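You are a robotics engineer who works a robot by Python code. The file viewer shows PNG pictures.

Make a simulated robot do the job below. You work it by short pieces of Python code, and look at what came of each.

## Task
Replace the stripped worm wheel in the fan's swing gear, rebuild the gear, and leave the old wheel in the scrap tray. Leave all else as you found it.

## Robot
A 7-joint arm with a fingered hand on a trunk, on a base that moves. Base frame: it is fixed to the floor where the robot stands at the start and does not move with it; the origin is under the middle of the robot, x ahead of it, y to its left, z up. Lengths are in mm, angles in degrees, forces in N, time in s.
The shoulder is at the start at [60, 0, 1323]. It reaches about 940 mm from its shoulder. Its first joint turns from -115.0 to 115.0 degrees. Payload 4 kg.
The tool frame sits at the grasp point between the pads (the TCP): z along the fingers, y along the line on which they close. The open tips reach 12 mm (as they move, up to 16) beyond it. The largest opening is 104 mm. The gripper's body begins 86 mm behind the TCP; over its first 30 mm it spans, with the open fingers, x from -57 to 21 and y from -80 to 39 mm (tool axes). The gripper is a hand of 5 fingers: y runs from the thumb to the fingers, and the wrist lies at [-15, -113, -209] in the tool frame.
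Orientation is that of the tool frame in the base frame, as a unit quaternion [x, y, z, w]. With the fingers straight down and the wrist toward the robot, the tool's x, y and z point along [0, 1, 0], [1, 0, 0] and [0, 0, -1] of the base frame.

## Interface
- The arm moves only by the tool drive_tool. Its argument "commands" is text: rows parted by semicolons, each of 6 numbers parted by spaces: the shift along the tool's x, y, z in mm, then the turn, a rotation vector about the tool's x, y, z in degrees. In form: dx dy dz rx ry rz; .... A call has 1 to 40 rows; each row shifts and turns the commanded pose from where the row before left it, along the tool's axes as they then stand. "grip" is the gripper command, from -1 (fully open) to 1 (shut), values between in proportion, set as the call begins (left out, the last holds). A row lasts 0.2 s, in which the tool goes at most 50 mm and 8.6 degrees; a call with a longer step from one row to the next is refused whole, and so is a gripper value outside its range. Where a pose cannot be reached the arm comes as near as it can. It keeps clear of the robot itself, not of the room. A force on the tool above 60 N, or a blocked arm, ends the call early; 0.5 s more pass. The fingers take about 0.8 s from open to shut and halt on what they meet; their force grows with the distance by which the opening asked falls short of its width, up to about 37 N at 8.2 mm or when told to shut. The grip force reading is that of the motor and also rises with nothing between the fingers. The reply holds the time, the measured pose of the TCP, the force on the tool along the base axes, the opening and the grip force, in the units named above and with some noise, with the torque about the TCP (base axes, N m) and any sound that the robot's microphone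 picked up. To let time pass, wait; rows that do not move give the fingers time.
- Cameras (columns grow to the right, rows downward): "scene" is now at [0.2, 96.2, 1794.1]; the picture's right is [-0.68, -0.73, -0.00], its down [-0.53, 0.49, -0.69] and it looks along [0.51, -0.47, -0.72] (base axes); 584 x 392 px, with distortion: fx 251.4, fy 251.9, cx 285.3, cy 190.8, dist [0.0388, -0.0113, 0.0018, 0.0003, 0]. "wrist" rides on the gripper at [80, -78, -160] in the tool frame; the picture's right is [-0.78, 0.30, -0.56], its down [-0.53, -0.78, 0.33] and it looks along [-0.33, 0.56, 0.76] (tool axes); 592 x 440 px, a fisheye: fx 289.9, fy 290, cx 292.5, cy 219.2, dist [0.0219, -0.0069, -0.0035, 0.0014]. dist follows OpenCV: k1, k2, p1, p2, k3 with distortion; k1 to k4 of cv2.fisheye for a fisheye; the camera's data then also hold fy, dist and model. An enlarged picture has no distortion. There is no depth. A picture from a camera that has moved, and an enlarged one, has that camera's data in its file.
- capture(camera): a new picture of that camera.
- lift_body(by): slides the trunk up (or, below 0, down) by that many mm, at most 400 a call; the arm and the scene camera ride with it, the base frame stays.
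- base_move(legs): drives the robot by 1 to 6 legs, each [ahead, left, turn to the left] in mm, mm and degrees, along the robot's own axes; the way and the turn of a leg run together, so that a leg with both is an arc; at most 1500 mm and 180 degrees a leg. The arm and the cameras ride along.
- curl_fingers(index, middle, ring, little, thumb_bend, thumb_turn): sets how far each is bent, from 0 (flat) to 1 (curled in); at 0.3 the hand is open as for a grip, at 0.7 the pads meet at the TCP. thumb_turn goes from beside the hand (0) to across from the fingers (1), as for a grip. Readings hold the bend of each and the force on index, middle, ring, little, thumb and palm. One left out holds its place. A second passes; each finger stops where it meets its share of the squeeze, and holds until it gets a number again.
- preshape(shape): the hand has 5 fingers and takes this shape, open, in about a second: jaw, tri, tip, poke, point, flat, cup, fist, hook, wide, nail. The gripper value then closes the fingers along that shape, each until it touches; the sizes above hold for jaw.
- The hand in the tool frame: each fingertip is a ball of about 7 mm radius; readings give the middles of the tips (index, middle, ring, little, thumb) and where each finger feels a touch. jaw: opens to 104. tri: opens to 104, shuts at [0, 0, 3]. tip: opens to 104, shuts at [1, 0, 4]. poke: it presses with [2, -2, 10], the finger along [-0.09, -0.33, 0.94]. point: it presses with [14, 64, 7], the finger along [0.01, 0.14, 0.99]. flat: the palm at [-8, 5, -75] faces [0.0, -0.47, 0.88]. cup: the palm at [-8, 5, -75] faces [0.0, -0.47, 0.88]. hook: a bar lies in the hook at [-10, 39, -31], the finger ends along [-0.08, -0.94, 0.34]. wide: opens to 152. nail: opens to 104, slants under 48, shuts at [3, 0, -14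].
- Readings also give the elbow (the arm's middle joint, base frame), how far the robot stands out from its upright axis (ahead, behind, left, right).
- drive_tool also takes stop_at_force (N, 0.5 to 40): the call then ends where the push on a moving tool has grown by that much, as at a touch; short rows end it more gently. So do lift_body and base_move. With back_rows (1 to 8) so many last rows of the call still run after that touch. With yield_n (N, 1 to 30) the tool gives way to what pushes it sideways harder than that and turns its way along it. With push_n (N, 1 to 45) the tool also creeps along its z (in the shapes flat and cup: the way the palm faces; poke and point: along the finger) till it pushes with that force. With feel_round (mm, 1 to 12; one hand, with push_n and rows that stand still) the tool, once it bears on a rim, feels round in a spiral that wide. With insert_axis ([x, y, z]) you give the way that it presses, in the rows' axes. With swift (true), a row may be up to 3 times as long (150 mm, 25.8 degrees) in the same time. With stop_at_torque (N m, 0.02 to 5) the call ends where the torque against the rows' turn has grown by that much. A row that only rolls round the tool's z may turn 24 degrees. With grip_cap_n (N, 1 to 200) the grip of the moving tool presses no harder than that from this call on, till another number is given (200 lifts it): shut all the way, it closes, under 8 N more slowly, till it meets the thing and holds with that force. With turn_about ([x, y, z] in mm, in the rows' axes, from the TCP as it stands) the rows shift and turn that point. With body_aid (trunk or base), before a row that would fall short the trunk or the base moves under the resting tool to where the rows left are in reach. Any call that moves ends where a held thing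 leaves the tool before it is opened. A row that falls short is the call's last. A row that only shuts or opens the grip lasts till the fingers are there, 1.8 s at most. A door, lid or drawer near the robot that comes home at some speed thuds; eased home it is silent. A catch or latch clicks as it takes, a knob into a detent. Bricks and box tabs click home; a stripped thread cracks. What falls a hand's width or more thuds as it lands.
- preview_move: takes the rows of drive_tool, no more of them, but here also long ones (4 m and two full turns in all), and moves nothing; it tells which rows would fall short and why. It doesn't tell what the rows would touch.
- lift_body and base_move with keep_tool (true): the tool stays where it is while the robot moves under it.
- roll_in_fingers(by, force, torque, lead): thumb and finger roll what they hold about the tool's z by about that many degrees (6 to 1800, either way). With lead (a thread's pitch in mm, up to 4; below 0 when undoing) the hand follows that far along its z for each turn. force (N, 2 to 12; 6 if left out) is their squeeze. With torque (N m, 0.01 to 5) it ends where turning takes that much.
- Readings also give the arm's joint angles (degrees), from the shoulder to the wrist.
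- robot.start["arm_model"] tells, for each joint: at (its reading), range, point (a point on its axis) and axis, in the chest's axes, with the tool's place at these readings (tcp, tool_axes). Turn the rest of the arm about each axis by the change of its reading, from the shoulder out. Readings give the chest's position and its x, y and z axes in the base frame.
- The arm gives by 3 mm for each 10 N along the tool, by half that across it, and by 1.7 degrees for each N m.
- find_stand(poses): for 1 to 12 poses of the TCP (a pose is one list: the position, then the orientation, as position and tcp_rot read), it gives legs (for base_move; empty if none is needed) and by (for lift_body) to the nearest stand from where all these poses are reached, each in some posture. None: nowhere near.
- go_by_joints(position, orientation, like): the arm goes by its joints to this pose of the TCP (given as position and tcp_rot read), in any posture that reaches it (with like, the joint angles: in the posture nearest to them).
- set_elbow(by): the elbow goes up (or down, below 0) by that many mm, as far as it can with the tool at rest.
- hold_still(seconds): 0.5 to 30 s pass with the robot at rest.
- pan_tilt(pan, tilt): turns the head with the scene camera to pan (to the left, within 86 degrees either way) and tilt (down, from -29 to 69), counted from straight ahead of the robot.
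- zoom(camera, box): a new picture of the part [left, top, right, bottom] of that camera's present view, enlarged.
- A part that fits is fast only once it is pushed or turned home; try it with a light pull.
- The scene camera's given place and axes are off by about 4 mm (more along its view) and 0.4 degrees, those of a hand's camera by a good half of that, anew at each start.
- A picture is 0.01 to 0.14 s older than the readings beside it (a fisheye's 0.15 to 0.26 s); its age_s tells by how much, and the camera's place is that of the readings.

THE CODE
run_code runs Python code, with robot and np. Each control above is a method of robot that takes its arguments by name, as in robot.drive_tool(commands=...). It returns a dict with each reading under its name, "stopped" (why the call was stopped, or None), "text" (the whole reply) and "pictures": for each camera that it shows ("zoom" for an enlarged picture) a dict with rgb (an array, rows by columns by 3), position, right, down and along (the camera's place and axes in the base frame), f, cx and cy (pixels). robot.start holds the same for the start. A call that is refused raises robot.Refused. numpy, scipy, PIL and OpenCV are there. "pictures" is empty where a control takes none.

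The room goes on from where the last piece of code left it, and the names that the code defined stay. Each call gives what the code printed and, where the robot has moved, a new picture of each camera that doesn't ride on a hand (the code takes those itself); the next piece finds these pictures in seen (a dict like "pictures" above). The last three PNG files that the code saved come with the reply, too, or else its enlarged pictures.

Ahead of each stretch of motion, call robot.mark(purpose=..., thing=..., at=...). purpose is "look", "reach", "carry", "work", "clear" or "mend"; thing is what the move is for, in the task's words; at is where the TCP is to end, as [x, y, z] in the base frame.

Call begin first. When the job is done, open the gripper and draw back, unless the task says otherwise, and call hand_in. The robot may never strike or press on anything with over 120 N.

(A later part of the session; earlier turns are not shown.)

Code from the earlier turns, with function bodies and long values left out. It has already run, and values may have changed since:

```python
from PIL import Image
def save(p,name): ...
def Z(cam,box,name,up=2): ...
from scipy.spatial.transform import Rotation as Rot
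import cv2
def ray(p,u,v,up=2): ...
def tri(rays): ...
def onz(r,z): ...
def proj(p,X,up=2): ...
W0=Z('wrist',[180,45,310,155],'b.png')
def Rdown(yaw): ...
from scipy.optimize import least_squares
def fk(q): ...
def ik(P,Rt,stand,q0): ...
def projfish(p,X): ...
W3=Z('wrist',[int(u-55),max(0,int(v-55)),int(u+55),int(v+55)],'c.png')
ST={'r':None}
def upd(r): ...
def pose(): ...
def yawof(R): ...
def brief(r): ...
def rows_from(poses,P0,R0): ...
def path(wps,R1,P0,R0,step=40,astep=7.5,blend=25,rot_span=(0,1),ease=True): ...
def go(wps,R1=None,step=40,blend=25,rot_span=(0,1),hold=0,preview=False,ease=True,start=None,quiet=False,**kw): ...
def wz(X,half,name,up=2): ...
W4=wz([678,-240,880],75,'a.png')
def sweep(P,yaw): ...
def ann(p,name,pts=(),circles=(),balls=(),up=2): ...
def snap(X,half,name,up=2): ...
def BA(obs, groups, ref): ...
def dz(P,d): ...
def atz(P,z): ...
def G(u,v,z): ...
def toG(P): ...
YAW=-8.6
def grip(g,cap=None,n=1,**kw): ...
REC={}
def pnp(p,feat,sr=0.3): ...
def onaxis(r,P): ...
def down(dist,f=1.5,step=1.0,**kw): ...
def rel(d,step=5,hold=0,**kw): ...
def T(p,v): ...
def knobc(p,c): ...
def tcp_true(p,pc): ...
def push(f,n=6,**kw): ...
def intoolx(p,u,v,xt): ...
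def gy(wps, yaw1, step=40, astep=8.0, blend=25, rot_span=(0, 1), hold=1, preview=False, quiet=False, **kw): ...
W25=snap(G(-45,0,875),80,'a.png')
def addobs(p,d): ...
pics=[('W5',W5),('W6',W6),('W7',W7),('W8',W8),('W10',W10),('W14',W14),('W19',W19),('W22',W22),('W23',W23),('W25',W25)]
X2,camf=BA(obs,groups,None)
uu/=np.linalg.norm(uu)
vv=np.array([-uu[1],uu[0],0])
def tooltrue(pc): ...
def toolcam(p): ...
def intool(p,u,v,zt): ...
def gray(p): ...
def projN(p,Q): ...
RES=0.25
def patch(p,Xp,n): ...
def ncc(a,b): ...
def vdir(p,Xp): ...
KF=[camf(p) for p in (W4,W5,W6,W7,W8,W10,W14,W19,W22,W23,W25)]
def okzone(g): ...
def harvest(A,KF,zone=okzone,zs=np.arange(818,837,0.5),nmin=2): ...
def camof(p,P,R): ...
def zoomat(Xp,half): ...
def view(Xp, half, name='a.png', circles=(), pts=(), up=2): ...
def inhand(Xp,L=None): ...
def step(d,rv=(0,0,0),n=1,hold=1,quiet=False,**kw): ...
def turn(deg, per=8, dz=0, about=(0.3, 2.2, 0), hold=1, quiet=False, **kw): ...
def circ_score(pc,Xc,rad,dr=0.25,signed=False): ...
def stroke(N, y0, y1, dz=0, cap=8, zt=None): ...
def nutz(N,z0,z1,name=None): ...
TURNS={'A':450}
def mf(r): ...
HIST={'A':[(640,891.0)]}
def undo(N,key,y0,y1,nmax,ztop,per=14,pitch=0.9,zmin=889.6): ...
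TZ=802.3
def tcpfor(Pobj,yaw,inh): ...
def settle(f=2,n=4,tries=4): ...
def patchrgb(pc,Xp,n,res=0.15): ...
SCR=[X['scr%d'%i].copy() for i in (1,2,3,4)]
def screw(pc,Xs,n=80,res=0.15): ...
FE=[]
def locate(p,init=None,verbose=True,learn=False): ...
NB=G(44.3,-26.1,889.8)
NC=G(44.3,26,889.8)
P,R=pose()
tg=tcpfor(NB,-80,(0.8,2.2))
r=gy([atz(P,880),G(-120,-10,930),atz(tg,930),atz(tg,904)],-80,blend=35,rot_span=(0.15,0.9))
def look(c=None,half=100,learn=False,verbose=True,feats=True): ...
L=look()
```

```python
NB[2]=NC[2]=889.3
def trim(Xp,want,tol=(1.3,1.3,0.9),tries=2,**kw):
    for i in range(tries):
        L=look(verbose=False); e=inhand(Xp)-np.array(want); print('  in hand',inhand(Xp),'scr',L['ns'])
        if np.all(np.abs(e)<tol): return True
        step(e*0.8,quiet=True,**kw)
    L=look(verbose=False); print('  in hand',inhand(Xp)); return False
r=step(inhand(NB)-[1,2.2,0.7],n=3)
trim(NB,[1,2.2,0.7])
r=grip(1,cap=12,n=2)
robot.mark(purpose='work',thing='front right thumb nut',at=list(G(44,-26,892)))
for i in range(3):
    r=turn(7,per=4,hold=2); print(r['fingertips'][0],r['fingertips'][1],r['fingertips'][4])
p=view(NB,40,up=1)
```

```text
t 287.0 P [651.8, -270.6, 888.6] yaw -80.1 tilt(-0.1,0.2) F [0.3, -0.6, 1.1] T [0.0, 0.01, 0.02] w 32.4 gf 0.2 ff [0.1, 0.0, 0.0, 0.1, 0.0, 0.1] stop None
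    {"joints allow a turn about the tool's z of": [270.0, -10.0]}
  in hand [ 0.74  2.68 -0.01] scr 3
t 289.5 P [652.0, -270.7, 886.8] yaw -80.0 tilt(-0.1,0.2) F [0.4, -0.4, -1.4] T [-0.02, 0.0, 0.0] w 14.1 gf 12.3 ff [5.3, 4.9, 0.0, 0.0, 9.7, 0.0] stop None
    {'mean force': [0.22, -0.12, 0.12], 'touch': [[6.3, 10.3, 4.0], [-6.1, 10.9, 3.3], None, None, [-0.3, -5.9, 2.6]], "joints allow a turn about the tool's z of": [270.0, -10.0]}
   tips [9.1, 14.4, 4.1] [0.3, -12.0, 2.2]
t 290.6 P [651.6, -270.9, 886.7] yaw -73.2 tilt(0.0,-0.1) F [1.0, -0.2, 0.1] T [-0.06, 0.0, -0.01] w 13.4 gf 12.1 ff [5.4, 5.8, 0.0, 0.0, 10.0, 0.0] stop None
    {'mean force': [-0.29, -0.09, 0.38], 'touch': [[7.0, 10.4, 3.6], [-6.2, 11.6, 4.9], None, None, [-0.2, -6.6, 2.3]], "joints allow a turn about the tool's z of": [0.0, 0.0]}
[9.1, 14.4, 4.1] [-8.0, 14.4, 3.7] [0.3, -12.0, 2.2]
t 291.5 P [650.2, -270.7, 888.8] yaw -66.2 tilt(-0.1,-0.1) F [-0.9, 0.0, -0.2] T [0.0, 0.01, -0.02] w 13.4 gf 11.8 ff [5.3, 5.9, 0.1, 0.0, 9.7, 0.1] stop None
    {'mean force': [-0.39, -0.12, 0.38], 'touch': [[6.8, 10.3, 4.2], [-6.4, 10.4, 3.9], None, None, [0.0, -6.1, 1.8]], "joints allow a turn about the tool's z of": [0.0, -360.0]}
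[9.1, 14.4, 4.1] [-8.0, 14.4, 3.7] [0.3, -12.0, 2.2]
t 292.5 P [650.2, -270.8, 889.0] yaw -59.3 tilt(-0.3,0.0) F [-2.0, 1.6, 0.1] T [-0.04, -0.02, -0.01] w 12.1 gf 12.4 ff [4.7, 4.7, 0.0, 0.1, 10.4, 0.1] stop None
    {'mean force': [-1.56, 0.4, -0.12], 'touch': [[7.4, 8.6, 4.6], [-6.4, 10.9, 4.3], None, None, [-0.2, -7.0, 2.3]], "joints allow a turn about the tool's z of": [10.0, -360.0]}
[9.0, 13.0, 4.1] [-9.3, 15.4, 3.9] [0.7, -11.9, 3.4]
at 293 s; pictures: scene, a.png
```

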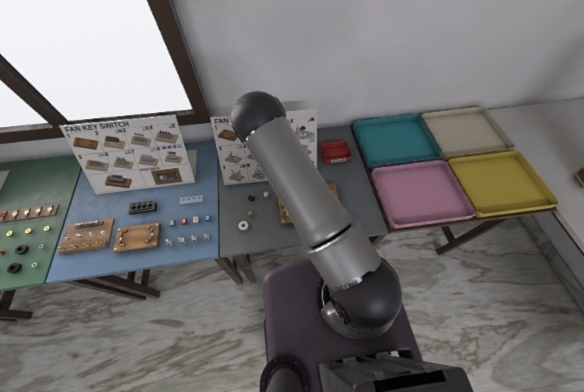

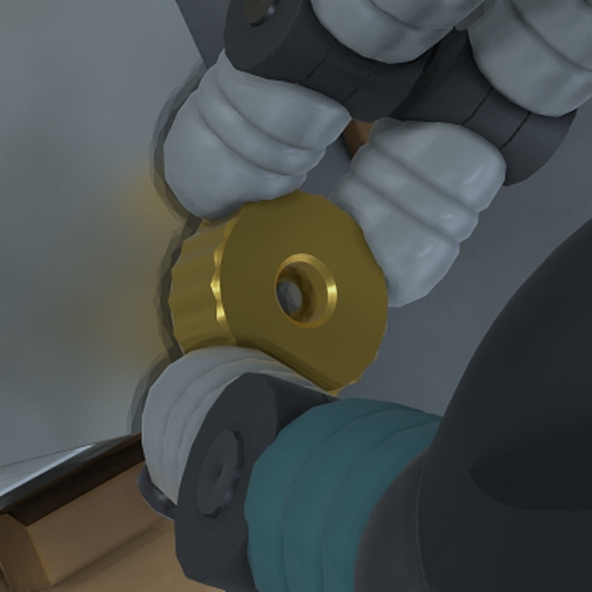

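```python
L=look(verbose=False); print(inhand(NB),L['ns'],ST['r']['joint angles'])
for a in (64,65):
    r=turn(a,per=11,grip=1,grip_cap_n=9)
    L=look(verbose=False); print(inhand(NB),L['ns'],ST['r']['joint angles'])
    if 'touch' not in r or r['width']<9.5 or np.linalg.norm(r['contact_force'])>6: break
p=view(NB,40,up=1)
```

```text
[ 0.54  1.92 -2.05] 2 [-25.6, 69.9, -14.1, 116.0, 53.0, -27.6, 20.5]
t 294.4 P [649.4, -273.5, 888.6] yaw 4.8 tilt(-0.2,-0.1) F [-3.0, -1.3, 0.9] T [-0.02, -0.01, 0.0] w 13.0 gf 8.5 ff [3.9, 4.1, 0.1, 0.1, 9.2, 0.1] stop None
    {'touch': [[5.6, 8.6, 3.4], [-4.0, 10.9, 3.5], None, None, [0.1, -6.7, 3.1]], "joints allow a turn about the tool's z of": [70.0, -310.0]}
[ 0.73  0.66 -1.79] 3 [-4.9, 70.8, -16.6, 119.4, -27.4, -51.2, 16.2]
t 296.1 P [649.3, -275.5, 888.7] yaw 69.9 tilt(-0.2,-0.1) F [-3.2, -1.6, 2.0] T [0.0, 0.02, -0.02] w 11.7 gf 9.8 ff [4.3, 2.9, 0.0, 0.0, 8.2, 0.0] stop None
    {'touch': [[5.9, 9.2, 4.1], [-4.6, 10.9, 4.6], None, None, [0.2, -6.4, 3.2]], "joints allow a turn about the tool's z of": [140.0, -250.0]}
[ 1.69  0.81 -2.07] 2 [-2.8, 74.6, -27.2, 99.6, -89.6, -62.6, 11.7]
at 296 s; pictures: scene, a.png
```

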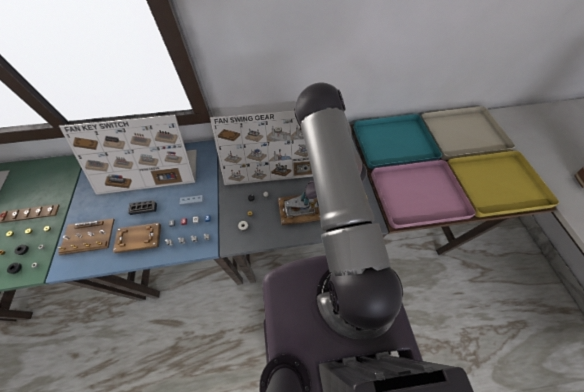

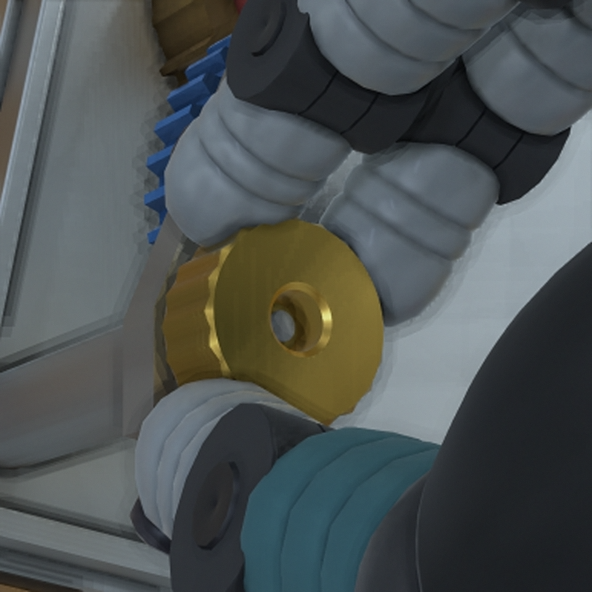

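```python
TURNS['B']=150
def back(N,y0,ztop,key,dzc=0,dxy=(0,0),per=16,show='a.png',g=0.47):
    r=upd(robot.drive_tool(commands='0 0 0 0 0 0',grip=g))
    deg=y0-ST['yaw_now']; n=int(np.ceil(abs(deg)/per)); rows=[]; y=ST['yaw_now']
    for i in range(n):
        d=Rdown(y).inv().apply([dxy[0]/n,dxy[1]/n,dzc/n]); rows.append('%.3f %.3f %.3f 0 0 %.3f'%(d[0],d[1],d[2],-deg/n)); y+=deg/n
    r=upd(robot.drive_tool(commands='; '.join(rows+['0 0 0 0 0 0']),turn_about=[0.3,2.2,0])); ST['yaw_now']=y0
    L=look(verbose=False); m=nutz(N,ztop-1.5,ztop+2.5,show); e=inhand(atz(N,m[1]))
    HIST.setdefault(key,[]).append((TURNS.get(key,0),m[1]))
    return m,e,L
def undo(N,key,y0,y1,nmax,ztop,per=14,pitch=0.8,zmin=889.3,total=1330):
    for i in range(nmax):
        r=upd(robot.drive_tool(commands='0 0 0 0 0 0',grip=1,grip_cap_n=8))
        if 'touch' not in r or r['width']<9.5: print('bad grip'); brief(r); return 'bad',ztop
        r=turn(y1-y0,per=per,dz=pitch*(y1-y0)/360,hold=2,quiet=True); TURNS[key]=TURNS.get(key,0)+y1-y0
        F=mf(r); tz=[t[2] for t in r.get('touch',[]) if t]
        s='%s %d t%.0f F%s w%.1f tz%s %s %s'%(key,TURNS[key],r['t'],F.round(1),r['width'],tz,r.get('heard',''),r['stopped'] or '')
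        if 'touch' not in r or r['width']<9.5 or np.linalg.norm(F)>9 or r['stopped'] or 'heard' in r or max(tz)>7.5: print(s); return 'check',ztop
        if TURNS[key]>=total: print(s); return 'pull',ztop
        m,e,L=back(N,y0,ztop,key,dzc=CORR[2],dxy=np.clip(F[:2]*0.15,-0.6,0.6)); ztop=m[1]; print(s,'| top',m,'hand',e.round(1),L['ns'])
        want=max(-2,zmin-ztop); CORR[2]=np.clip(-(e[2]-want)*0.5,-0.6,0.6)
        if abs(e[0]-1)>2.5 or abs(e[1]-2.2)>2.5 or e[2]>1.2 or L['Pt'][2]<887.8: step((e-[1,2.2,want])*0.8,quiet=True); CORR[2]=0
    return 'more',ztop
CORR=np.zeros(3)
m,e,L=back(NB,-70,889.3,'B',dzc=1.5,dxy=(-0.8,-0.4)); print(m,e,L['ns'],ST['r']['joint angles'])
if abs(e[0]-1)<2.5 and abs(e[1]-2.2)<2.5 and -2<e[2]<1.2:
    res,zt=undo(NB,'B',-70,90,8,m[1]); print(res,zt)
```

```text
[7.73, 889.1, 0.0] [0.85 3.17 0.01] 3 [-33.0, 71.3, -19.8, 113.1, 75.7, -18.7, 13.0]
B 310 t305 F[-2.1 -1.   0. ] w13.2 tz[4.6, 3.4, 3.2]   | top [7.09, 889.4, 0.0] hand [1.3 2.4 0.2] 3
B 470 t315 F[-2.2  0.4  0. ] w11.8 tz[3.8, 4.5, 3.2]   | top [8.07, 889.9, 0.0] hand [ 1.3  2.2 -0.7] 3
B 630 t324 F[-0.9  1.4  1.8] w10.6 tz[4.0, 4.1, 2.9]   | top [7.36, 890.1, 0.0] hand [ 1.6  2.5 -0. ] 3
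B 790 t334 F[-1.4  0.4  1.8] w13.1 tz[4.3, 3.6, 3.1]   | top [7.39, 890.5, 0.0] hand [ 1.9  3.  -1. ] 3
B 950 t343 F[-0.3 -0.9  0.2] w11.9 tz[4.6, 3.8, 2.4]   | top [7.97, 890.9, -0.2] hand [ 1.3  2.3 -1.8] 3
B 1110 t353 F[-1.2 -0.9  0.2] w13.5 tz[4.0, 3.9, 2.7]   | top [7.48, 891.2, -0.2] hand [ 1.8  3.3 -2.3] 4
B 1270 t362 F[-1.5 -1.1 -0.3] w14.1 tz[4.2, 4.4, 2.2]   | top [7.79, 891.7, -0.2] hand [ 2.   3.1 -2.5] 4
B 1430 t372 F[-1.1 -3.1  0.1] w14.9 tz[2.6, 2.1, 3.0]  
pull 891.7
at 372 s; pictures: scene, a.png
```

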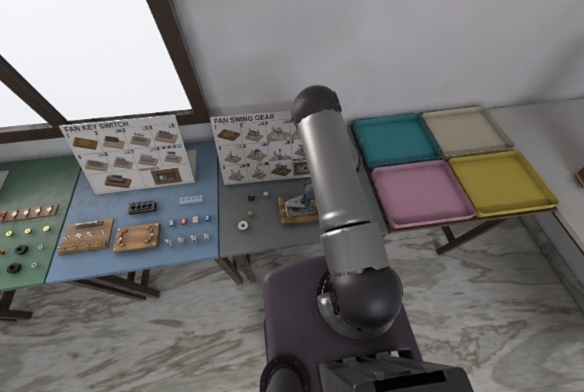

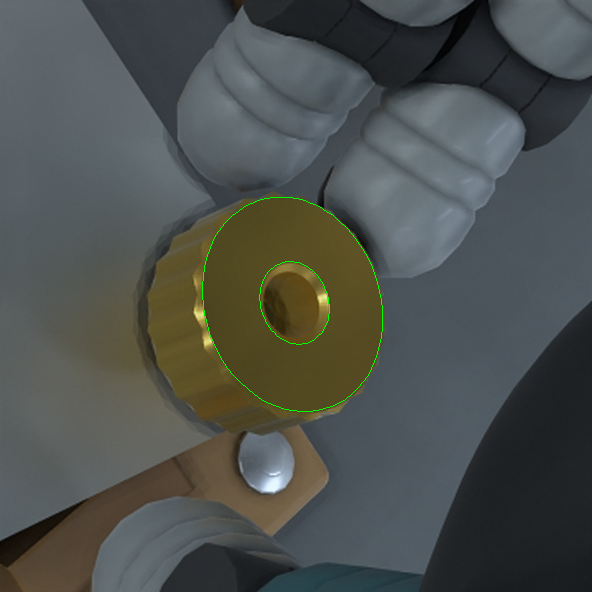

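```python
r=step([0,0,-5],n=3,hold=3)
L=look(); print(nutz(NB,890,898,'a.png'))
```

```text
t 373.4 P [651.3, -275.5, 894.4] yaw 89.5 tilt(-0.2,-0.1) F [-0.9, -1.4, -6.3] T [-0.01, 0.03, -0.02] w 14.7 gf 7.7 ff [3.1, 2.1, 0.0, 0.1, 6.2, 0.0] stop None
    {'mean force': [-0.36, -1.87, -7.12], 'touch': [[5.6, 9.5, 4.1], [-5.4, 11.2, 2.9], None, None, [-1.6, -7.5, 3.0]], "joints allow a turn about the tool's z of": [160.0, -230.0]}
look scr 3 res 0.02 G [ 45.37 -24.36 892.56] true-read [ 2.16  1.87 -1.84] rot [-0.01 -0.1  -0.03]
[8.63, 893.2, 0.0]
at 373 s; pictures: scene, a.png
```

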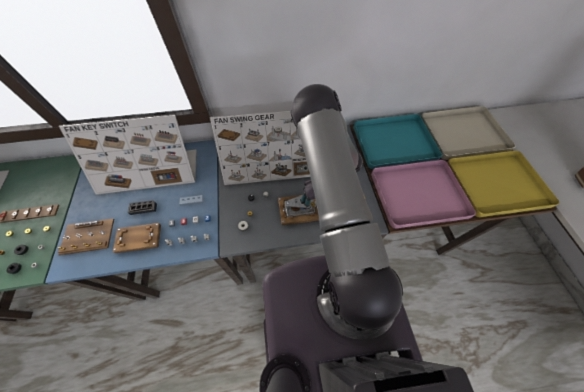

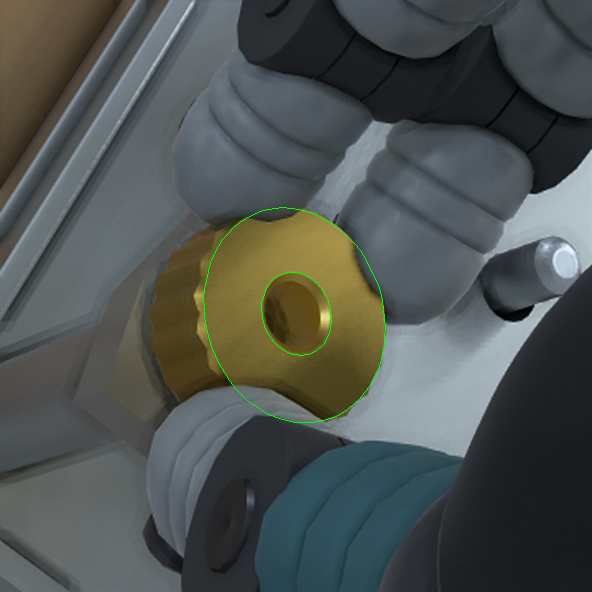

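```python
def pulltest():
    r=step([0,0,-4],n=3,hold=3,quiet=True); F=mf(r); print('  pull',F,r['width'],r.get('heard','')); return F[2]>-2.2
m,e,L=back(NB,-70,892.1,'B',dzc=-5); print(m,e)
res,zt=undo(NB,'B',-70,90,1,m[1]); print(res)
free=pulltest(); L=look(); print(nutz(NB,890,899,'a.png'))
```

```text
[8.34, 892.0, -0.2] [ 1.25  2.79 -2.39]
B 1590 t384 F[-1.  -1.6  0.2] w16.2 tz[4.1, 3.5, 2.5]  
pull
  pull [-1.36 -1.48 -0.72] 13.2 
look scr 3 res 0.03 G [ 44.59 -23.92 893.14] true-read [ 1.    3.17 -1.06] rot [ 0.03 -0.1  -0.15]
[8.69, 897.9, -0.2]
at 386 s; pictures: scene, a.png
```

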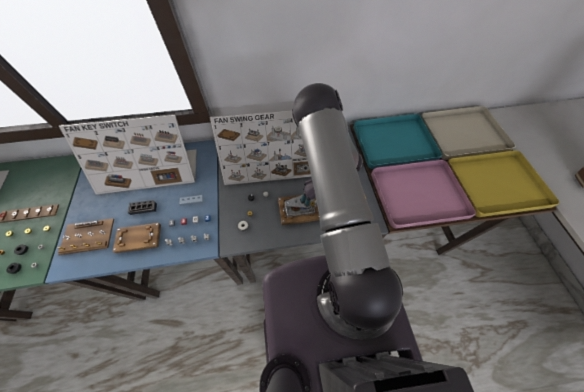

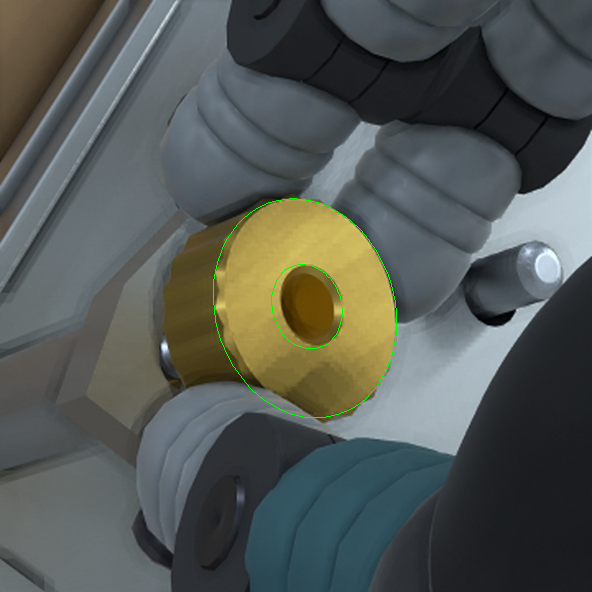

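```python
robot.mark(purpose='carry',thing='front right thumb nut',at=list(G(-126,-24,813)))
P,R=pose(); tg=tcpfor(G(-126,-24,0),YAW,(0.3,2.3))
r=gy([atz(P,925),G(-60,-30,930),atz(tg,900),atz(tg,816)],YAW,blend=22,rot_span=(0.12,0.8))
L=look(); p=view(L['Pt'],40,up=1)
```

```text
t 391.0 P [674.7, -102.7, 816.0] yaw -8.6 tilt(-0.1,0.2) F [0.9, 0.6, -0.5] T [0.01, 0.02, 0.04] w 14.5 gf 5.0 ff [2.4, 2.5, 0.0, 0.0, 4.4, 0.0] stop None
    {'touch': [[5.9, 10.8, 4.5], [-5.7, 11.1, 2.9], None, None, [0.2, -6.3, 3.0]], "joints allow a turn about the tool's z of": [320.0, -350.0]}
locate failed 0 0
look scr 0 res None G [-126.82  -28.72  816.  ] true-read [0. 0. 0.] rot [0. 0. 0.]
at 391 s; pictures: scene, a.png
```

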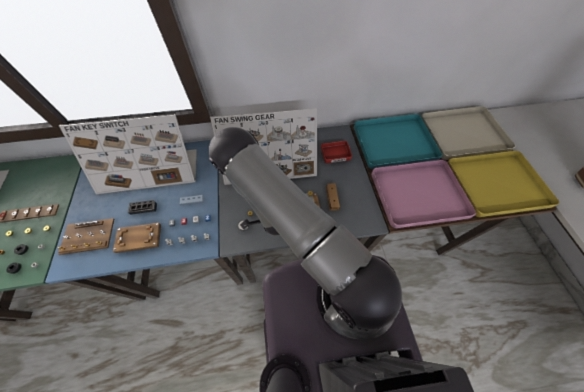

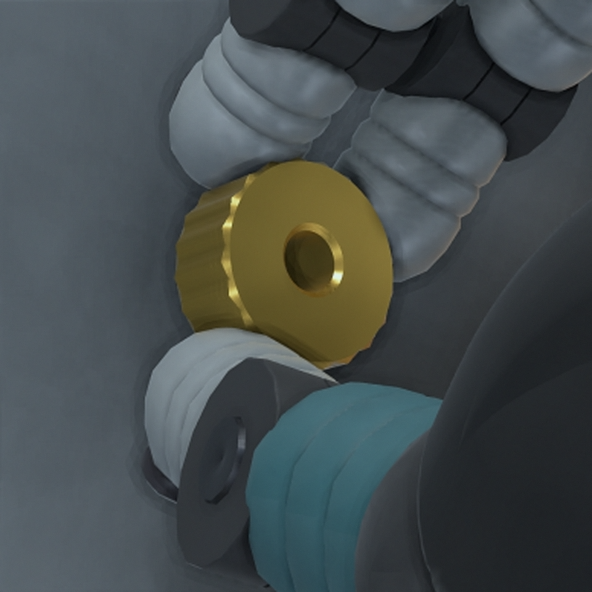

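```python
r=settle(n=5)
REC['nutB_park']=pose()
robot.mark(purpose='clear',thing='front right thumb nut',at=list(pose()[0]+[0,0,30]))
r=grip(0.42)
ST['L']=None; p=view(pose()[0],40,'b.png',up=1); REC['nutB_pic']=p
P,R=pose(); tg=tcpfor(NC,-70,(1,2.2))+[0.5,-1,0]
robot.mark(purpose='reach',thing='rear right thumb nut',at=list(atz(tg,890)))
r=gy([atz(P,925),atz(tg,930),atz(tg,900)],-70,blend=35,rot_span=(0.25,0.9)); print(r['joint angles'])
L=look(); print(inhand(NC),nutz(NC,887,892,'a.png'))
```

```text
t 392.4 P [674.4, -102.9, 813.0] yaw -8.6 tilt(-0.1,0.2) F [-0.1, 0.2, -0.1] T [-0.02, -0.01, 0.01] w 14.5 gf 5.4 ff [2.3, 2.6, 0.0, 0.0, 4.4, 0.0] stop None
    {'mean force': [-0.06, 0.04, -0.05], 'touch': [[6.3, 10.1, 4.0], [-6.0, 11.2, 3.0], None, None, [-0.5, -5.5, 2.6]], "joints allow a turn about the tool's z of": [320.0, -350.0]}
t 394.1 P [675.4, -103.5, 811.5] yaw -8.6 tilt(-0.1,0.2) F [0.4, 0.9, 1.1] T [0.02, -0.04, -0.03] w 15.6 gf 5.9 ff [4.1, 3.4, 0.0, 0.0, 5.8, 0.0] stop None
    {'mean force': [-0.02, 0.2, 1.11], 'touch': [[5.7, 11.8, 5.5], [-6.6, 11.0, 3.3], None, None, [-0.4, -8.3, 4.1]], "joints allow a turn about the tool's z of": [320.0, -350.0]}
t 395.6 P [675.6, -103.7, 811.4] yaw -8.6 tilt(-0.1,0.2) F [0.1, 0.0, 1.3] T [-0.01, -0.02, 0.0] w 30.0 gf 0.1 ff [1.4, 0.1, 0.1, 0.0, 0.1, 0.0] stop None
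    {'mean force': [0.04, 0.33, 1.73], 'touch': [[11.2, 22.0, 11.8], None, None, None, None], "joints allow a turn about the tool's z of": [320.0, -350.0]}
   tips [8.5, 20.9, 3.9] [0.4, -15.1, 1.3]
t 399.6 P [702.7, -277.9, 899.6] yaw -70.2 tilt(-0.1,-0.2) F [-0.5, 0.4, 1.0] T [0.02, 0.02, 0.0] w 29.4 gf 0.1 ff [0.0, 0.0, 0.0, 0.0, 0.0, 0.1] stop None
    {"joints allow a turn about the tool's z of": [150.0, 0.0]}
[-55.0, 86.8, -49.5, 106.0, 79.1, 14.4, 26.1]
look scr 2 res 0.01 G [ 42.97  23.84 900.74] true-read [-1.22 -0.52  1.14] rot [-0.01  0.01  0.1 ]
[ 1.3   2.15 11.45] [7.33, 889.0, 0.2]
at 400 s; pictures: scene, b.png, a.png
```

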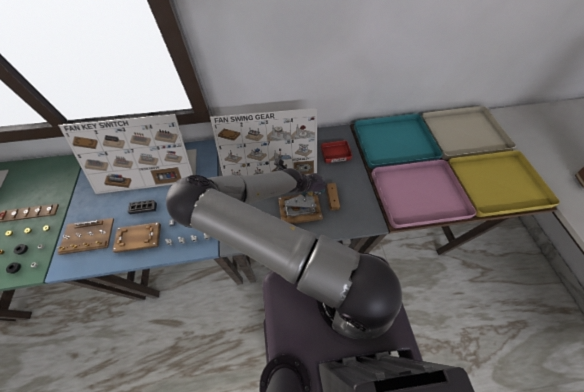

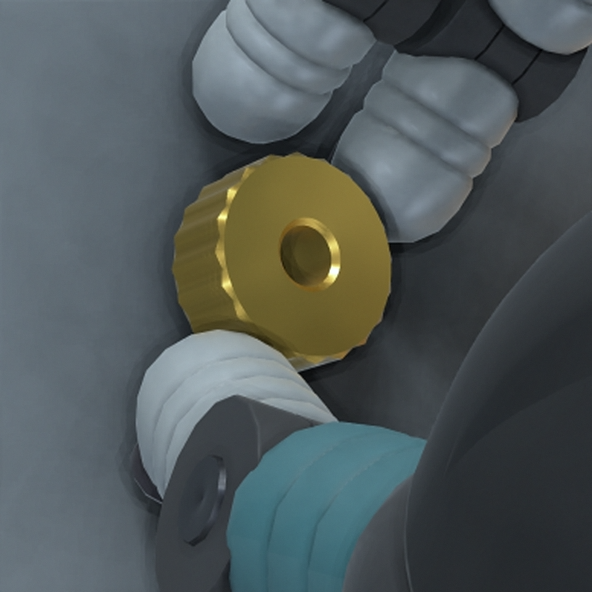

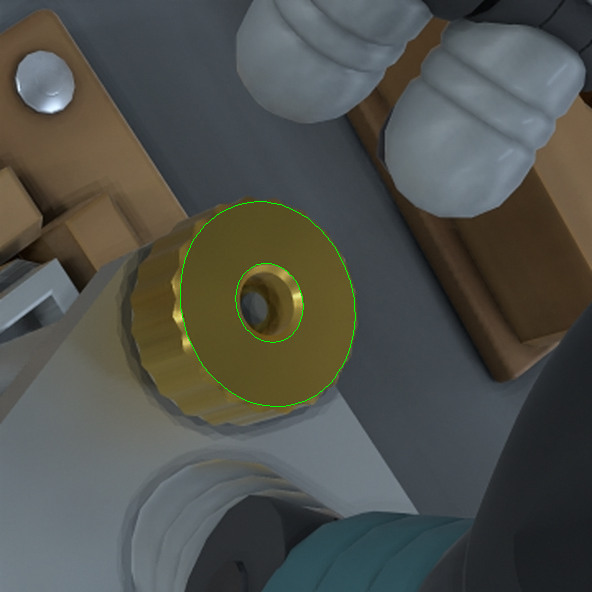

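```python
stand=(222.5,-183,-8.86,ST['r']['chest position'][2])
sweep(pose()[0],-70)
Image.new('RGB',(8,8)).save('a.png')
```

```text
[-63.  99. -60. 106.  93.  29.  23.] margin 46.0 [ 482.   91. 1260.]
   [ -63.   99.  -60.  106.  -87.  -29. -157.] margin 15.0 [ 482.   91. 1260.]
   [-47.  79. -40. 106.  34.   5.  63.] margin 46.0 [ 552.   22. 1380.]
   [ -47.   79.  -40.  106. -146.   -5. -117.] margin 18.0 [ 551.   22. 1380.]
   [-29.  69. -20. 106.  95. -18. -13.] margin 46.0 [ 588.  -76. 1438.]
   [-29.  69. -20. 106. -84.  18. 167.] margin 5.0 [ 588.  -76. 1438.]
   [-11.  66.   0. 106.  83. -35. -13.] margin 46.0 [ 602. -178. 1455.]
   [-11.  66.   0. 106. -97.  35. 167.] margin 5.0 [ 601. -178. 1455.]
   [  7.  69.  20. 106.  74. -52. -18.] margin 46.0 [ 596. -281. 1439.]
   [   7.   69.   20.  106. -106.   52.  162.] margin 10.0 [ 596. -281. 1439.]
   [ 25.  79.  40. 106.  63. -70. -27.] margin 45.0 [ 568. -382. 1380.]
   [  25.   79.   40.  106. -117.   70.  153.] margin 19.0 [ 568. -381. 1380.]
   [ 41.  99.  60. 106.  45. -91. -42.] margin 24.0 [ 504. -456. 1261.]
   [  41.   99.   60.  106. -135.   91.  138.] margin 24.0 [ 504. -456. 1261.]
at 400 s; pictures: a.png
```

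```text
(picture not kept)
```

```python
def simjoint(qb,n=9):
    qa=np.array(ST['r']['joint angles']); Rb=Rot.from_euler('z',stand[2],degrees=True).as_matrix(); p0=Rb@fk(qa)[0]
    for t in np.linspace(0,1,n):
        p,R,_=fk(qa+(np.array(qb)-qa)*t); print(toG(Rb@p-p0+pose()[0]).round(0),(Rb@R)[:,2])
qb,e,el=ik(pose()[0]+[0,0,5],Rdown(-70),stand,np.array([-11,66,0,106,83,-35,-13.])); print(qb); simjoint(qb)
Image.new('RGB',(8,8)).save('a.png')
```

```text
[-11.13  65.3    0.02 106.42  83.42 -35.22 -13.76]
[ 42.  25. 900.] [-0. -0. -1.]
[ 49.  15. 884.] [-0.02  0.01 -1.  ]
[ 52.   7. 872.] [-0.03  0.03 -1.  ]
[ 51.   2. 865.] [-0.03  0.03 -1.  ]
[ 49.  -0. 863.] [-0.03  0.04 -1.  ]
[ 45.   2. 865.] [-0.03  0.04 -1.  ]
[ 42.   7. 873.] [-0.02  0.03 -1.  ]
[ 40.  15. 886.] [-0.01  0.02 -1.  ]
[ 41.  25. 903.] [ 0. -0. -1.]
at 400 s; pictures: a.png
```

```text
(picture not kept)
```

```python
P,R=pose()
robot.mark(purpose='mend',thing='rear right thumb nut',at=list(P))
r=gy([dz(P,65)],-70,hold=0)
qb,e,el=ik(dz(P,55),Rdown(-70),stand,np.array([-8,60,3,110,83,-35,-13.])); simjoint(qb,5)
r=upd(robot.go_by_joints(position=list(dz(P,55)),orientation=list(Rdown(-70).as_quat()),like=list(qb))); brief(r); print(r['joint angles'])
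robot.mark(purpose='reach',thing='rear right thumb nut',at=list(dz(P,-10)))
r=gy([dz(P,2)],-70); print(r['joint angles'])
L=look(); print(inhand(NC),nutz(NC,887,892,'a.png'))
```

```text
t 400.7 P [702.1, -279.3, 965.1] yaw -70.2 tilt(-0.1,-0.2) F [-0.4, -0.4, -0.1] T [-0.03, -0.02, -0.04] w 29.4 gf 0.1 ff [0.0, 0.0, 0.0, 0.0, 0.0, 0.0] stop None
    {"joints allow a turn about the tool's z of": [160.0, 0.0]}
[ 44.  25. 965.] [-0. -0. -1.]
[ 53.   9. 925.] [-0.02  0.04 -1.  ]
[ 49.   4. 909.] [-0.02  0.06 -1.  ]
[ 42.  10. 919.] [-0.    0.04 -1.  ]
[ 43.  24. 954.] [ 0. -0. -1.]
t 403.0 P [702.9, -277.9, 952.7] yaw -69.9 tilt(0.0,0.0) F [0.2, -0.9, 0.3] T [0.02, 0.0, 0.01] w 29.4 gf 0.1 ff [0.1, 0.0, 0.0, 0.0, 0.1, 0.0] stop None
[-8.2, 56.9, 3.4, 110.8, 87.4, -37.5, -20.8]
t 404.0 P [701.1, -278.0, 903.0] yaw -69.9 tilt(0.0,0.0) F [0.6, -1.0, 1.3] T [0.01, 0.02, -0.03] w 29.4 gf 0.1 ff [0.1, 0.0, 0.1, 0.1, 0.0, 0.0] stop None
    {"joints allow a turn about the tool's z of": [280.0, -100.0]}
[-9.2, 66.9, 2.1, 105.9, 80.7, -37.1, -12.2]
look scr 2 res 0.0 G [ 42.57  22.86 903.98] true-read [-0.53  0.13  0.98] rot [-0.    0.    0.05]
[ 1.93  3.03 14.68] [7.57, 889.3, 0.2]
at 404 s; pictures: scene, a.png
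```

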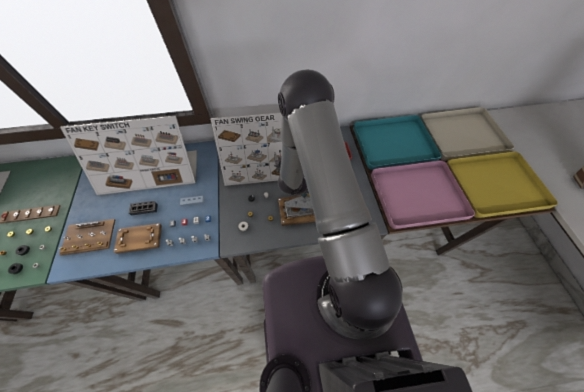

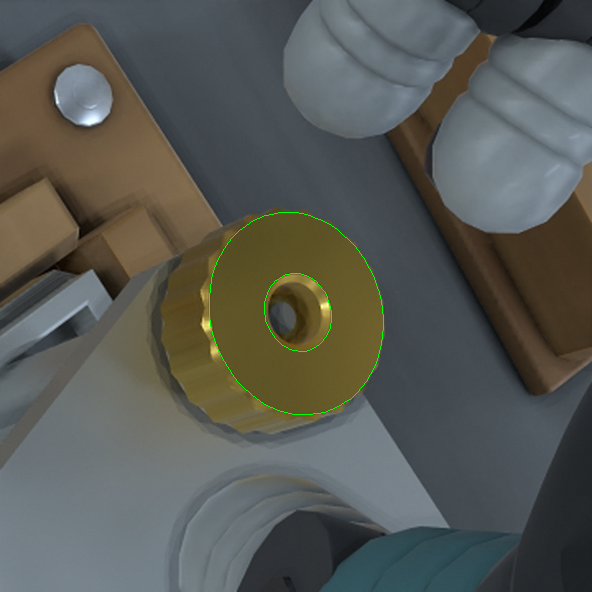

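```python
r=step(inhand(NC)-[1,2.2,0.6],n=3)
trim(NC,[1,2.2,0.4])
robot.mark(purpose='work',thing='rear right thumb nut',at=list(G(44,26,893)))
TURNS['C']=0; CORR[:]=0
res,zt=undo(NC,'C',-70,103,9,889.3,total=1550); print(res,zt,ST['r']['joint angles'])
if res=='pull':
    free=pulltest(); L=look(); print(nutz(NC,890,899,'a.png'))
```

```text
t 405.1 P [702.1, -278.6, 889.2] yaw -69.9 tilt(0.0,0.0) F [-0.3, -1.2, 0.2] T [-0.03, 0.01, 0.02] w 29.4 gf 0.1 ff [0.0, 0.1, 0.0, 0.0, 0.1, 0.0] stop None
    {"joints allow a turn about the tool's z of": [280.0, -360.0]}
  in hand [0.14 3.3  1.35] scr 2
  in hand [ 0.16  2.92 -0.54] scr 2
  in hand [ 0.79  2.38 -1.68]
C 173 t411 F[-0.5  2.1 -0. ] w13.4 tz[4.3, 4.0, 2.3]   | top [7.4, 889.8, -0.2] hand [ 1.7  1.2 -1.4] 2
C 346 t421 F[-1.6  4.   0.6] w13.4 tz[4.8, 4.9, 2.2]   | top [7.58, 889.7, 0.0] hand [ 1.3  2.2 -1.4] 2
C 519 t430 F[-1.8  1.6  0.4] w14.5 tz[3.8, 3.6, 2.9]   | top [7.45, 890.2, -0.2] hand [ 1.5  2.1 -1.7] 2
C 692 t441 F[-1.6  3.1  1.5] w11.4 tz[5.4, 4.6, 1.8]   | top [7.9, 890.9, 0.0] hand [ 2.7  2.4 -3.7] 2
C 865 t452 F[-6.  -2.5  1.1] w12.4 tz[4.1, 3.7, 2.6]   | top [7.62, 891.1, 0.0] hand [ 1.   1.1 -0.6] 2
C 1038 t462 F[-2.3  3.2  1.2] w13.5 tz[3.5, 5.0, 1.7]   | top [7.57, 892.0, -0.2] hand [ 1.   2.2 -3. ] 2
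C 1211 t474 F[-2.4  0.8  2.2] w12.8 tz[4.0, 2.9, 3.2]   | top [7.67, 891.7, 0.2] hand [ 1.5  1.6 -3. ] 2
C 1384 t484 F[-2.1  0.6  0.5] w15.1 tz[4.4, 4.1, 1.7]   | top [7.81, 892.1, 0.0] hand [ 0.9  2.8 -2.7] 2
C 1557 t494 F[-1.7  0.8  2.3] w14.0 tz[2.6, 4.2, 1.7]  
pull 892.1 [8.6, 76.4, -8.9, 76.3, -134.5, -61.0, 21.0]
  pull [-1.93  0.72 -1.18] 14.6 
look scr 3 res 0.03 G [ 44.52  29.02 893.02] true-read [ 2.38  3.59 -0.68] rot [ 0.03 -0.11  0.01]
[7.44, 897.6, 0.6]
at 495 s; pictures: scene, a.png
```

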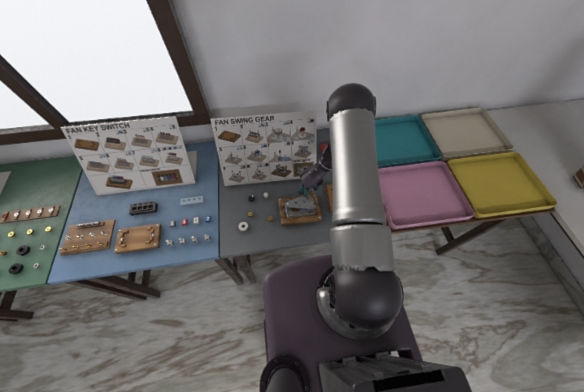

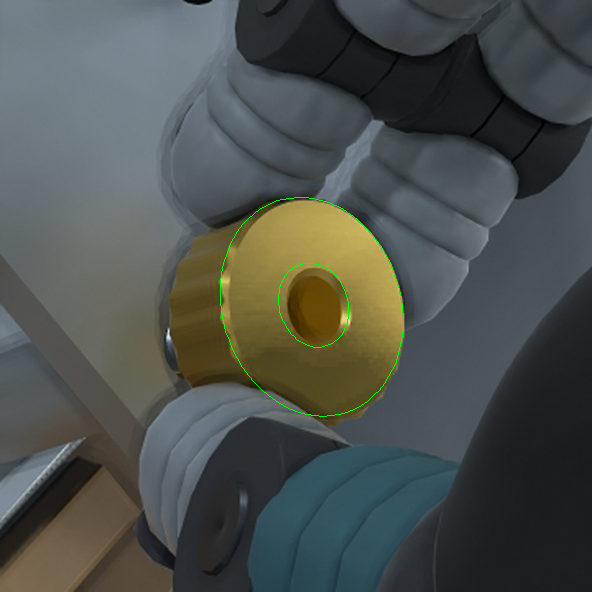

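```python
robot.mark(purpose='carry',thing='rear right thumb nut',at=list(G(-134,28,813)))
P,R=pose(); tg=tcpfor(G(-134,28,0),YAW,(0.3,2.3))
r=gy([atz(P,925),G(-60,28,930),atz(tg,900),atz(tg,815)],YAW,blend=22,rot_span=(0.12,0.8))
r=settle(n=5)
REC['nutC_park']=pose()
robot.mark(purpose='clear',thing='rear right thumb nut',at=list(pose()[0]+[0,0,30]))
r=grip(0.42); print(r['joint angles'])
ST['L']=None; p=view(pose()[0],40,'b.png',up=1); REC['nutC_pic']=p
P,R=pose()
r=gy([atz(P,925),G(-95,10,940)],YAW,blend=30)
L=look(); p=view(G(-150,10,810),110,'a.png'); Wpark=p
```

```text
t 500.7 P [729.5, -103.3, 815.9] yaw -8.4 tilt(-0.2,0.0) F [0.6, 0.2, -0.1] T [0.0, -0.01, 0.0] w 14.3 gf 7.8 ff [3.4, 4.7, 0.1, 0.0, 6.4, 0.0] stop None
    {'touch': [[6.0, 10.2, 3.5], [-5.7, 8.8, 4.0], None, None, [0.9, -7.9, 2.2]], "joints allow a turn about the tool's z of": [320.0, -350.0]}
t 502.0 P [730.7, -104.2, 811.3] yaw -8.4 tilt(-0.2,0.0) F [-0.5, 0.1, -1.4] T [-0.01, 0.0, 0.03] w 14.3 gf 8.1 ff [3.5, 4.8, 0.1, 0.0, 6.3, 0.0] stop None
    {'mean force': [0.01, 0.1, -0.25], 'touch': [[6.5, 9.9, 3.4], [-6.0, 8.4, 3.8], None, None, [0.9, -7.4, 3.0]], "joints allow a turn about the tool's z of": [320.0, -350.0]}
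t 503.2 P [730.5, -104.1, 810.8] yaw -8.4 tilt(-0.2,0.0) F [-0.6, -0.6, 2.6] T [0.02, 0.02, 0.01] w 14.3 gf 8.1 ff [3.8, 5.3, 0.0, 0.0, 8.8, 0.0] stop None
    {'mean force': [0.32, -0.01, 1.14], 'touch': [[6.1, 9.7, 3.1], [-5.2, 9.8, 3.9], None, None, [1.9, -10.0, 4.7]], "joints allow a turn about the tool's z of": [320.0, -350.0]}
t 504.7 P [731.1, -103.2, 812.0] yaw -8.4 tilt(0.0,0.0) F [-0.3, 0.4, 2.0] T [0.01, -0.01, 0.01] w 30.3 gf 0.1 ff [1.1, 0.0, 0.0, 0.1, 0.1, 0.0] stop None
    {'mean force': [-0.11, 0.01, 2.1], 'touch': [[12.3, 21.0, 11.3], None, None, None, None], "joints allow a turn about the tool's z of": [320.0, -350.0]}
   tips [9.5, 21.2, 3.4] [1.5, -14.6, 1.1]
[-26.1, 82.0, -2.4, 98.1, 22.2, -36.2, 3.9]
t 506.6 P [707.2, -140.1, 938.9] yaw -8.9 tilt(-0.2,-0.1) F [0.2, 0.0, -0.4] T [-0.01, 0.0, -0.03] w 29.0 gf 0.1 ff [0.0, 0.0, 0.1, 0.0, 0.0, 0.0] stop None
    {"joints allow a turn about the tool's z of": [30.0, -60.0]}
look scr 3 res 0.03 G [-95.05  10.48 936.87] true-read [ 1.55  0.16 -2.03] rot [-0.09 -0.07 -0.07]
at 507 s; pictures: scene, b.png, a.png
```

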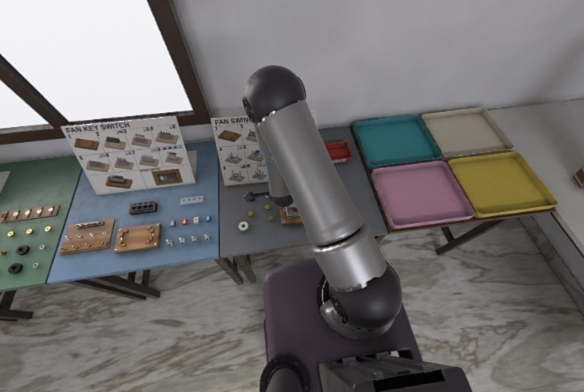

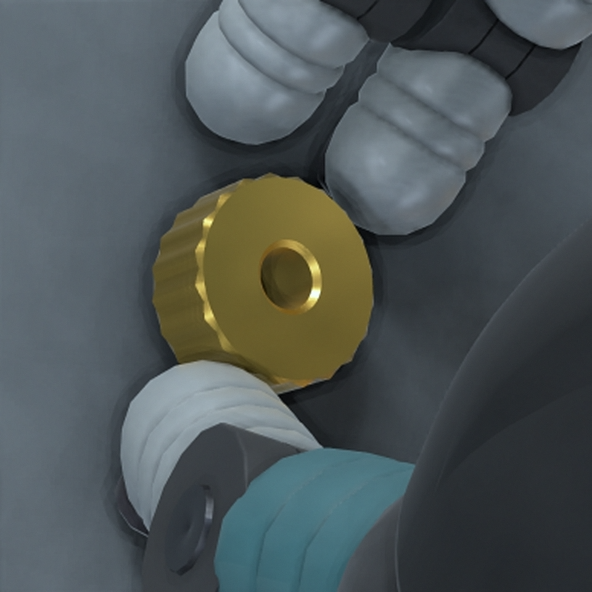

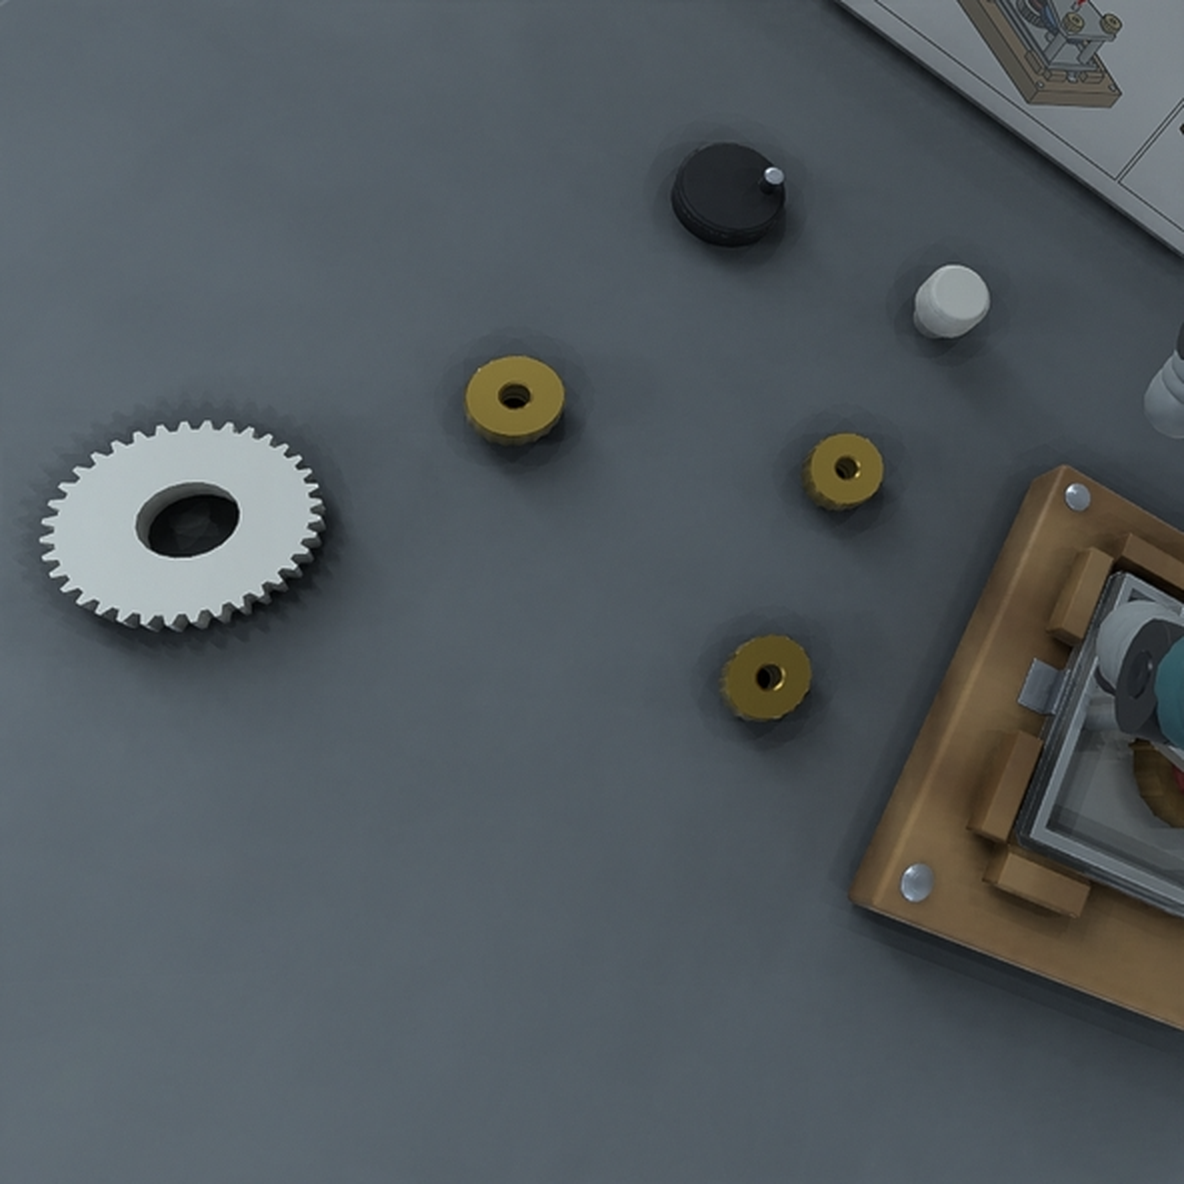

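```python
c=Wpark['c']; PK={}
for k,uv,z in (('nutA',(515,395),TZ+13.3),('nutB',(771,677),TZ+13.3),('nutC',(848,467),TZ+13.3),('knob',(960,292),TZ+24),('crank',(731,186),TZ+11.5),('pin',(773,176),TZ+20),('wheel',(188,520),TZ+11)):
    PK[k]=onz(ray(c,*uv),z); print(k,toG(PK[k]))
print('wheel r',[np.linalg.norm(onz(ray(c,*uv),TZ+11)-PK['wheel']).round(1) for uv in ((41,535),(207,421),(325,520),(137,527),(239,512))])
c=camf(W4)
for uv in ((212,345),(222,392),(770,865),(940,776),(1030,600),(650,375),(950,480),(500,607)): print(toG(onz(ray(c,*uv),876.2)))
c=camf(W25)
for uv in ((503,440),(497,487),(520,622),(558,667),(740,671),(1060,185),(620,390)): print('W25',toG(onz(ray(c,*uv),876.2)))
print('thick',onaxis(ray(c,474,492),onz(ray(c,497,487),876.2)),onaxis(ray(c,497,623),onz(ray(c,520,622),876.2)))
p=view(G(0,0,876),70,'a.png',up=1)
```

```text
nutA [-209.63    8.38  815.6 ]
nutB [-127.79  -23.33  815.6 ]
nutC [-136.16   30.42  815.6 ]
knob [-134.32   87.03  826.3 ]
crank [-200.16   84.14  813.8 ]
pin [-192.65   88.93  822.3 ]
wheel [-241.6   -40.24  813.3 ]
wheel r [np.float64(19.7), np.float64(19.9), np.float64(20.8), np.float64(7.1), np.float64(7.4)]
[-58.7   -6.99 876.2 ]
[-53.88 -12.   876.2 ]
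[ 39.12 -35.59 876.2 ]
[ 53.89 -12.47 876.2 ]
[ 52.31  20.64 876.2 ]
[-14.28  21.27 876.2 ]
[ 31.19  32.01 876.2 ]
[-10.51 -20.44 876.2 ]
W25 [-56.71  11.1  876.2 ]
W25 [-58.6    6.39 876.2 ]
W25 [-59.21  -7.39 876.2 ]
W25 [-55.91 -12.56 876.2 ]
W25 [-33.48 -17.42 876.2 ]
W25 [ 38.93  34.01 876.2 ]
W25 [-40.67  14.58 876.2 ]
thick (np.float64(871.5664430847294), np.float64(0.3952137686821715)) (np.float64(871.7296584474728), np.float64(0.5292312571184155))
at 507 s; pictures: a.png
```

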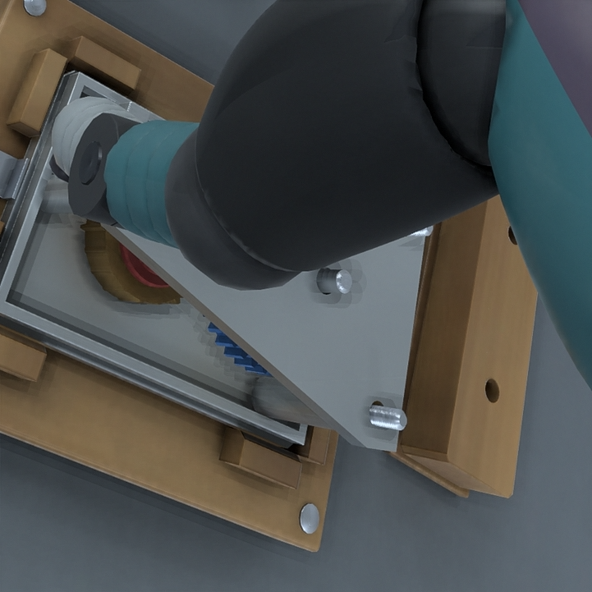

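```python
PLc=G(6.5,0,873.7)
robot.mark(purpose='reach',thing='top plate',at=list(G(6.5,0,877)))
r=gy([G(0,0,940),G(6.5,0,915),G(6.5,0,893)],YAW,grip=-0.4,blend=25); print(r['fingertips'],r['joint angles'])
L=look(); print(inhand(PLc))
r=step(inhand(PLc)-[0,0,3.3],n=3)
L=look(); print(inhand(PLc))
p=view(PLc,75,'a.png',circles=[(G(-18,0,876.2),3.3),(G(17,0,876.2),3.3),(G(-50,0,876.2),3.3)])
```

```text
t 508.3 P [682.7, -240.9, 894.0] yaw -8.5 tilt(-0.0,-0.2) F [-0.7, -0.8, 0.2] T [0.05, 0.01, 0.0] w 74.3 gf 0.2 ff [0.1, 0.1, 0.1, 0.0, 0.1, 0.1] stop None
    {"joints allow a turn about the tool's z of": [340.0, -330.0]}
[[7.9, 44.1, 4.0], [-9.0, 44.6, 3.9], [-24.4, -6.4, -56.5], [-36.2, -8.8, -62.5], [-0.2, -44.7, 3.1]] [-4.1, 68.5, -4.1, 117.4, -2.3, -42.9, 5.8]
look scr 3 res 0.02 G [  7.62   1.57 893.78] true-read [ 2.    0.75 -0.22] rot [-0.03  0.01 -0.02]
[ 1.19 -1.57 20.08]
t 509.4 P [682.7, -237.4, 874.8] yaw -8.5 tilt(-0.0,-0.2) F [0.2, -0.5, 0.7] T [0.02, 0.0, 0.03] w 74.3 gf 0.0 ff [0.0, 0.0, 0.0, 0.1, 0.0, 0.0] stop None
    {"joints allow a turn about the tool's z of": [340.0, -330.0]}
look scr 3 res 0.04 G [  5.6    0.04 877.67] true-read [ 0.78 -0.52  2.87] rot [-0.1   0.07 -0.1 ]
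[-0.88 -0.03  3.98]
at 509 s; pictures: scene, a.png
```

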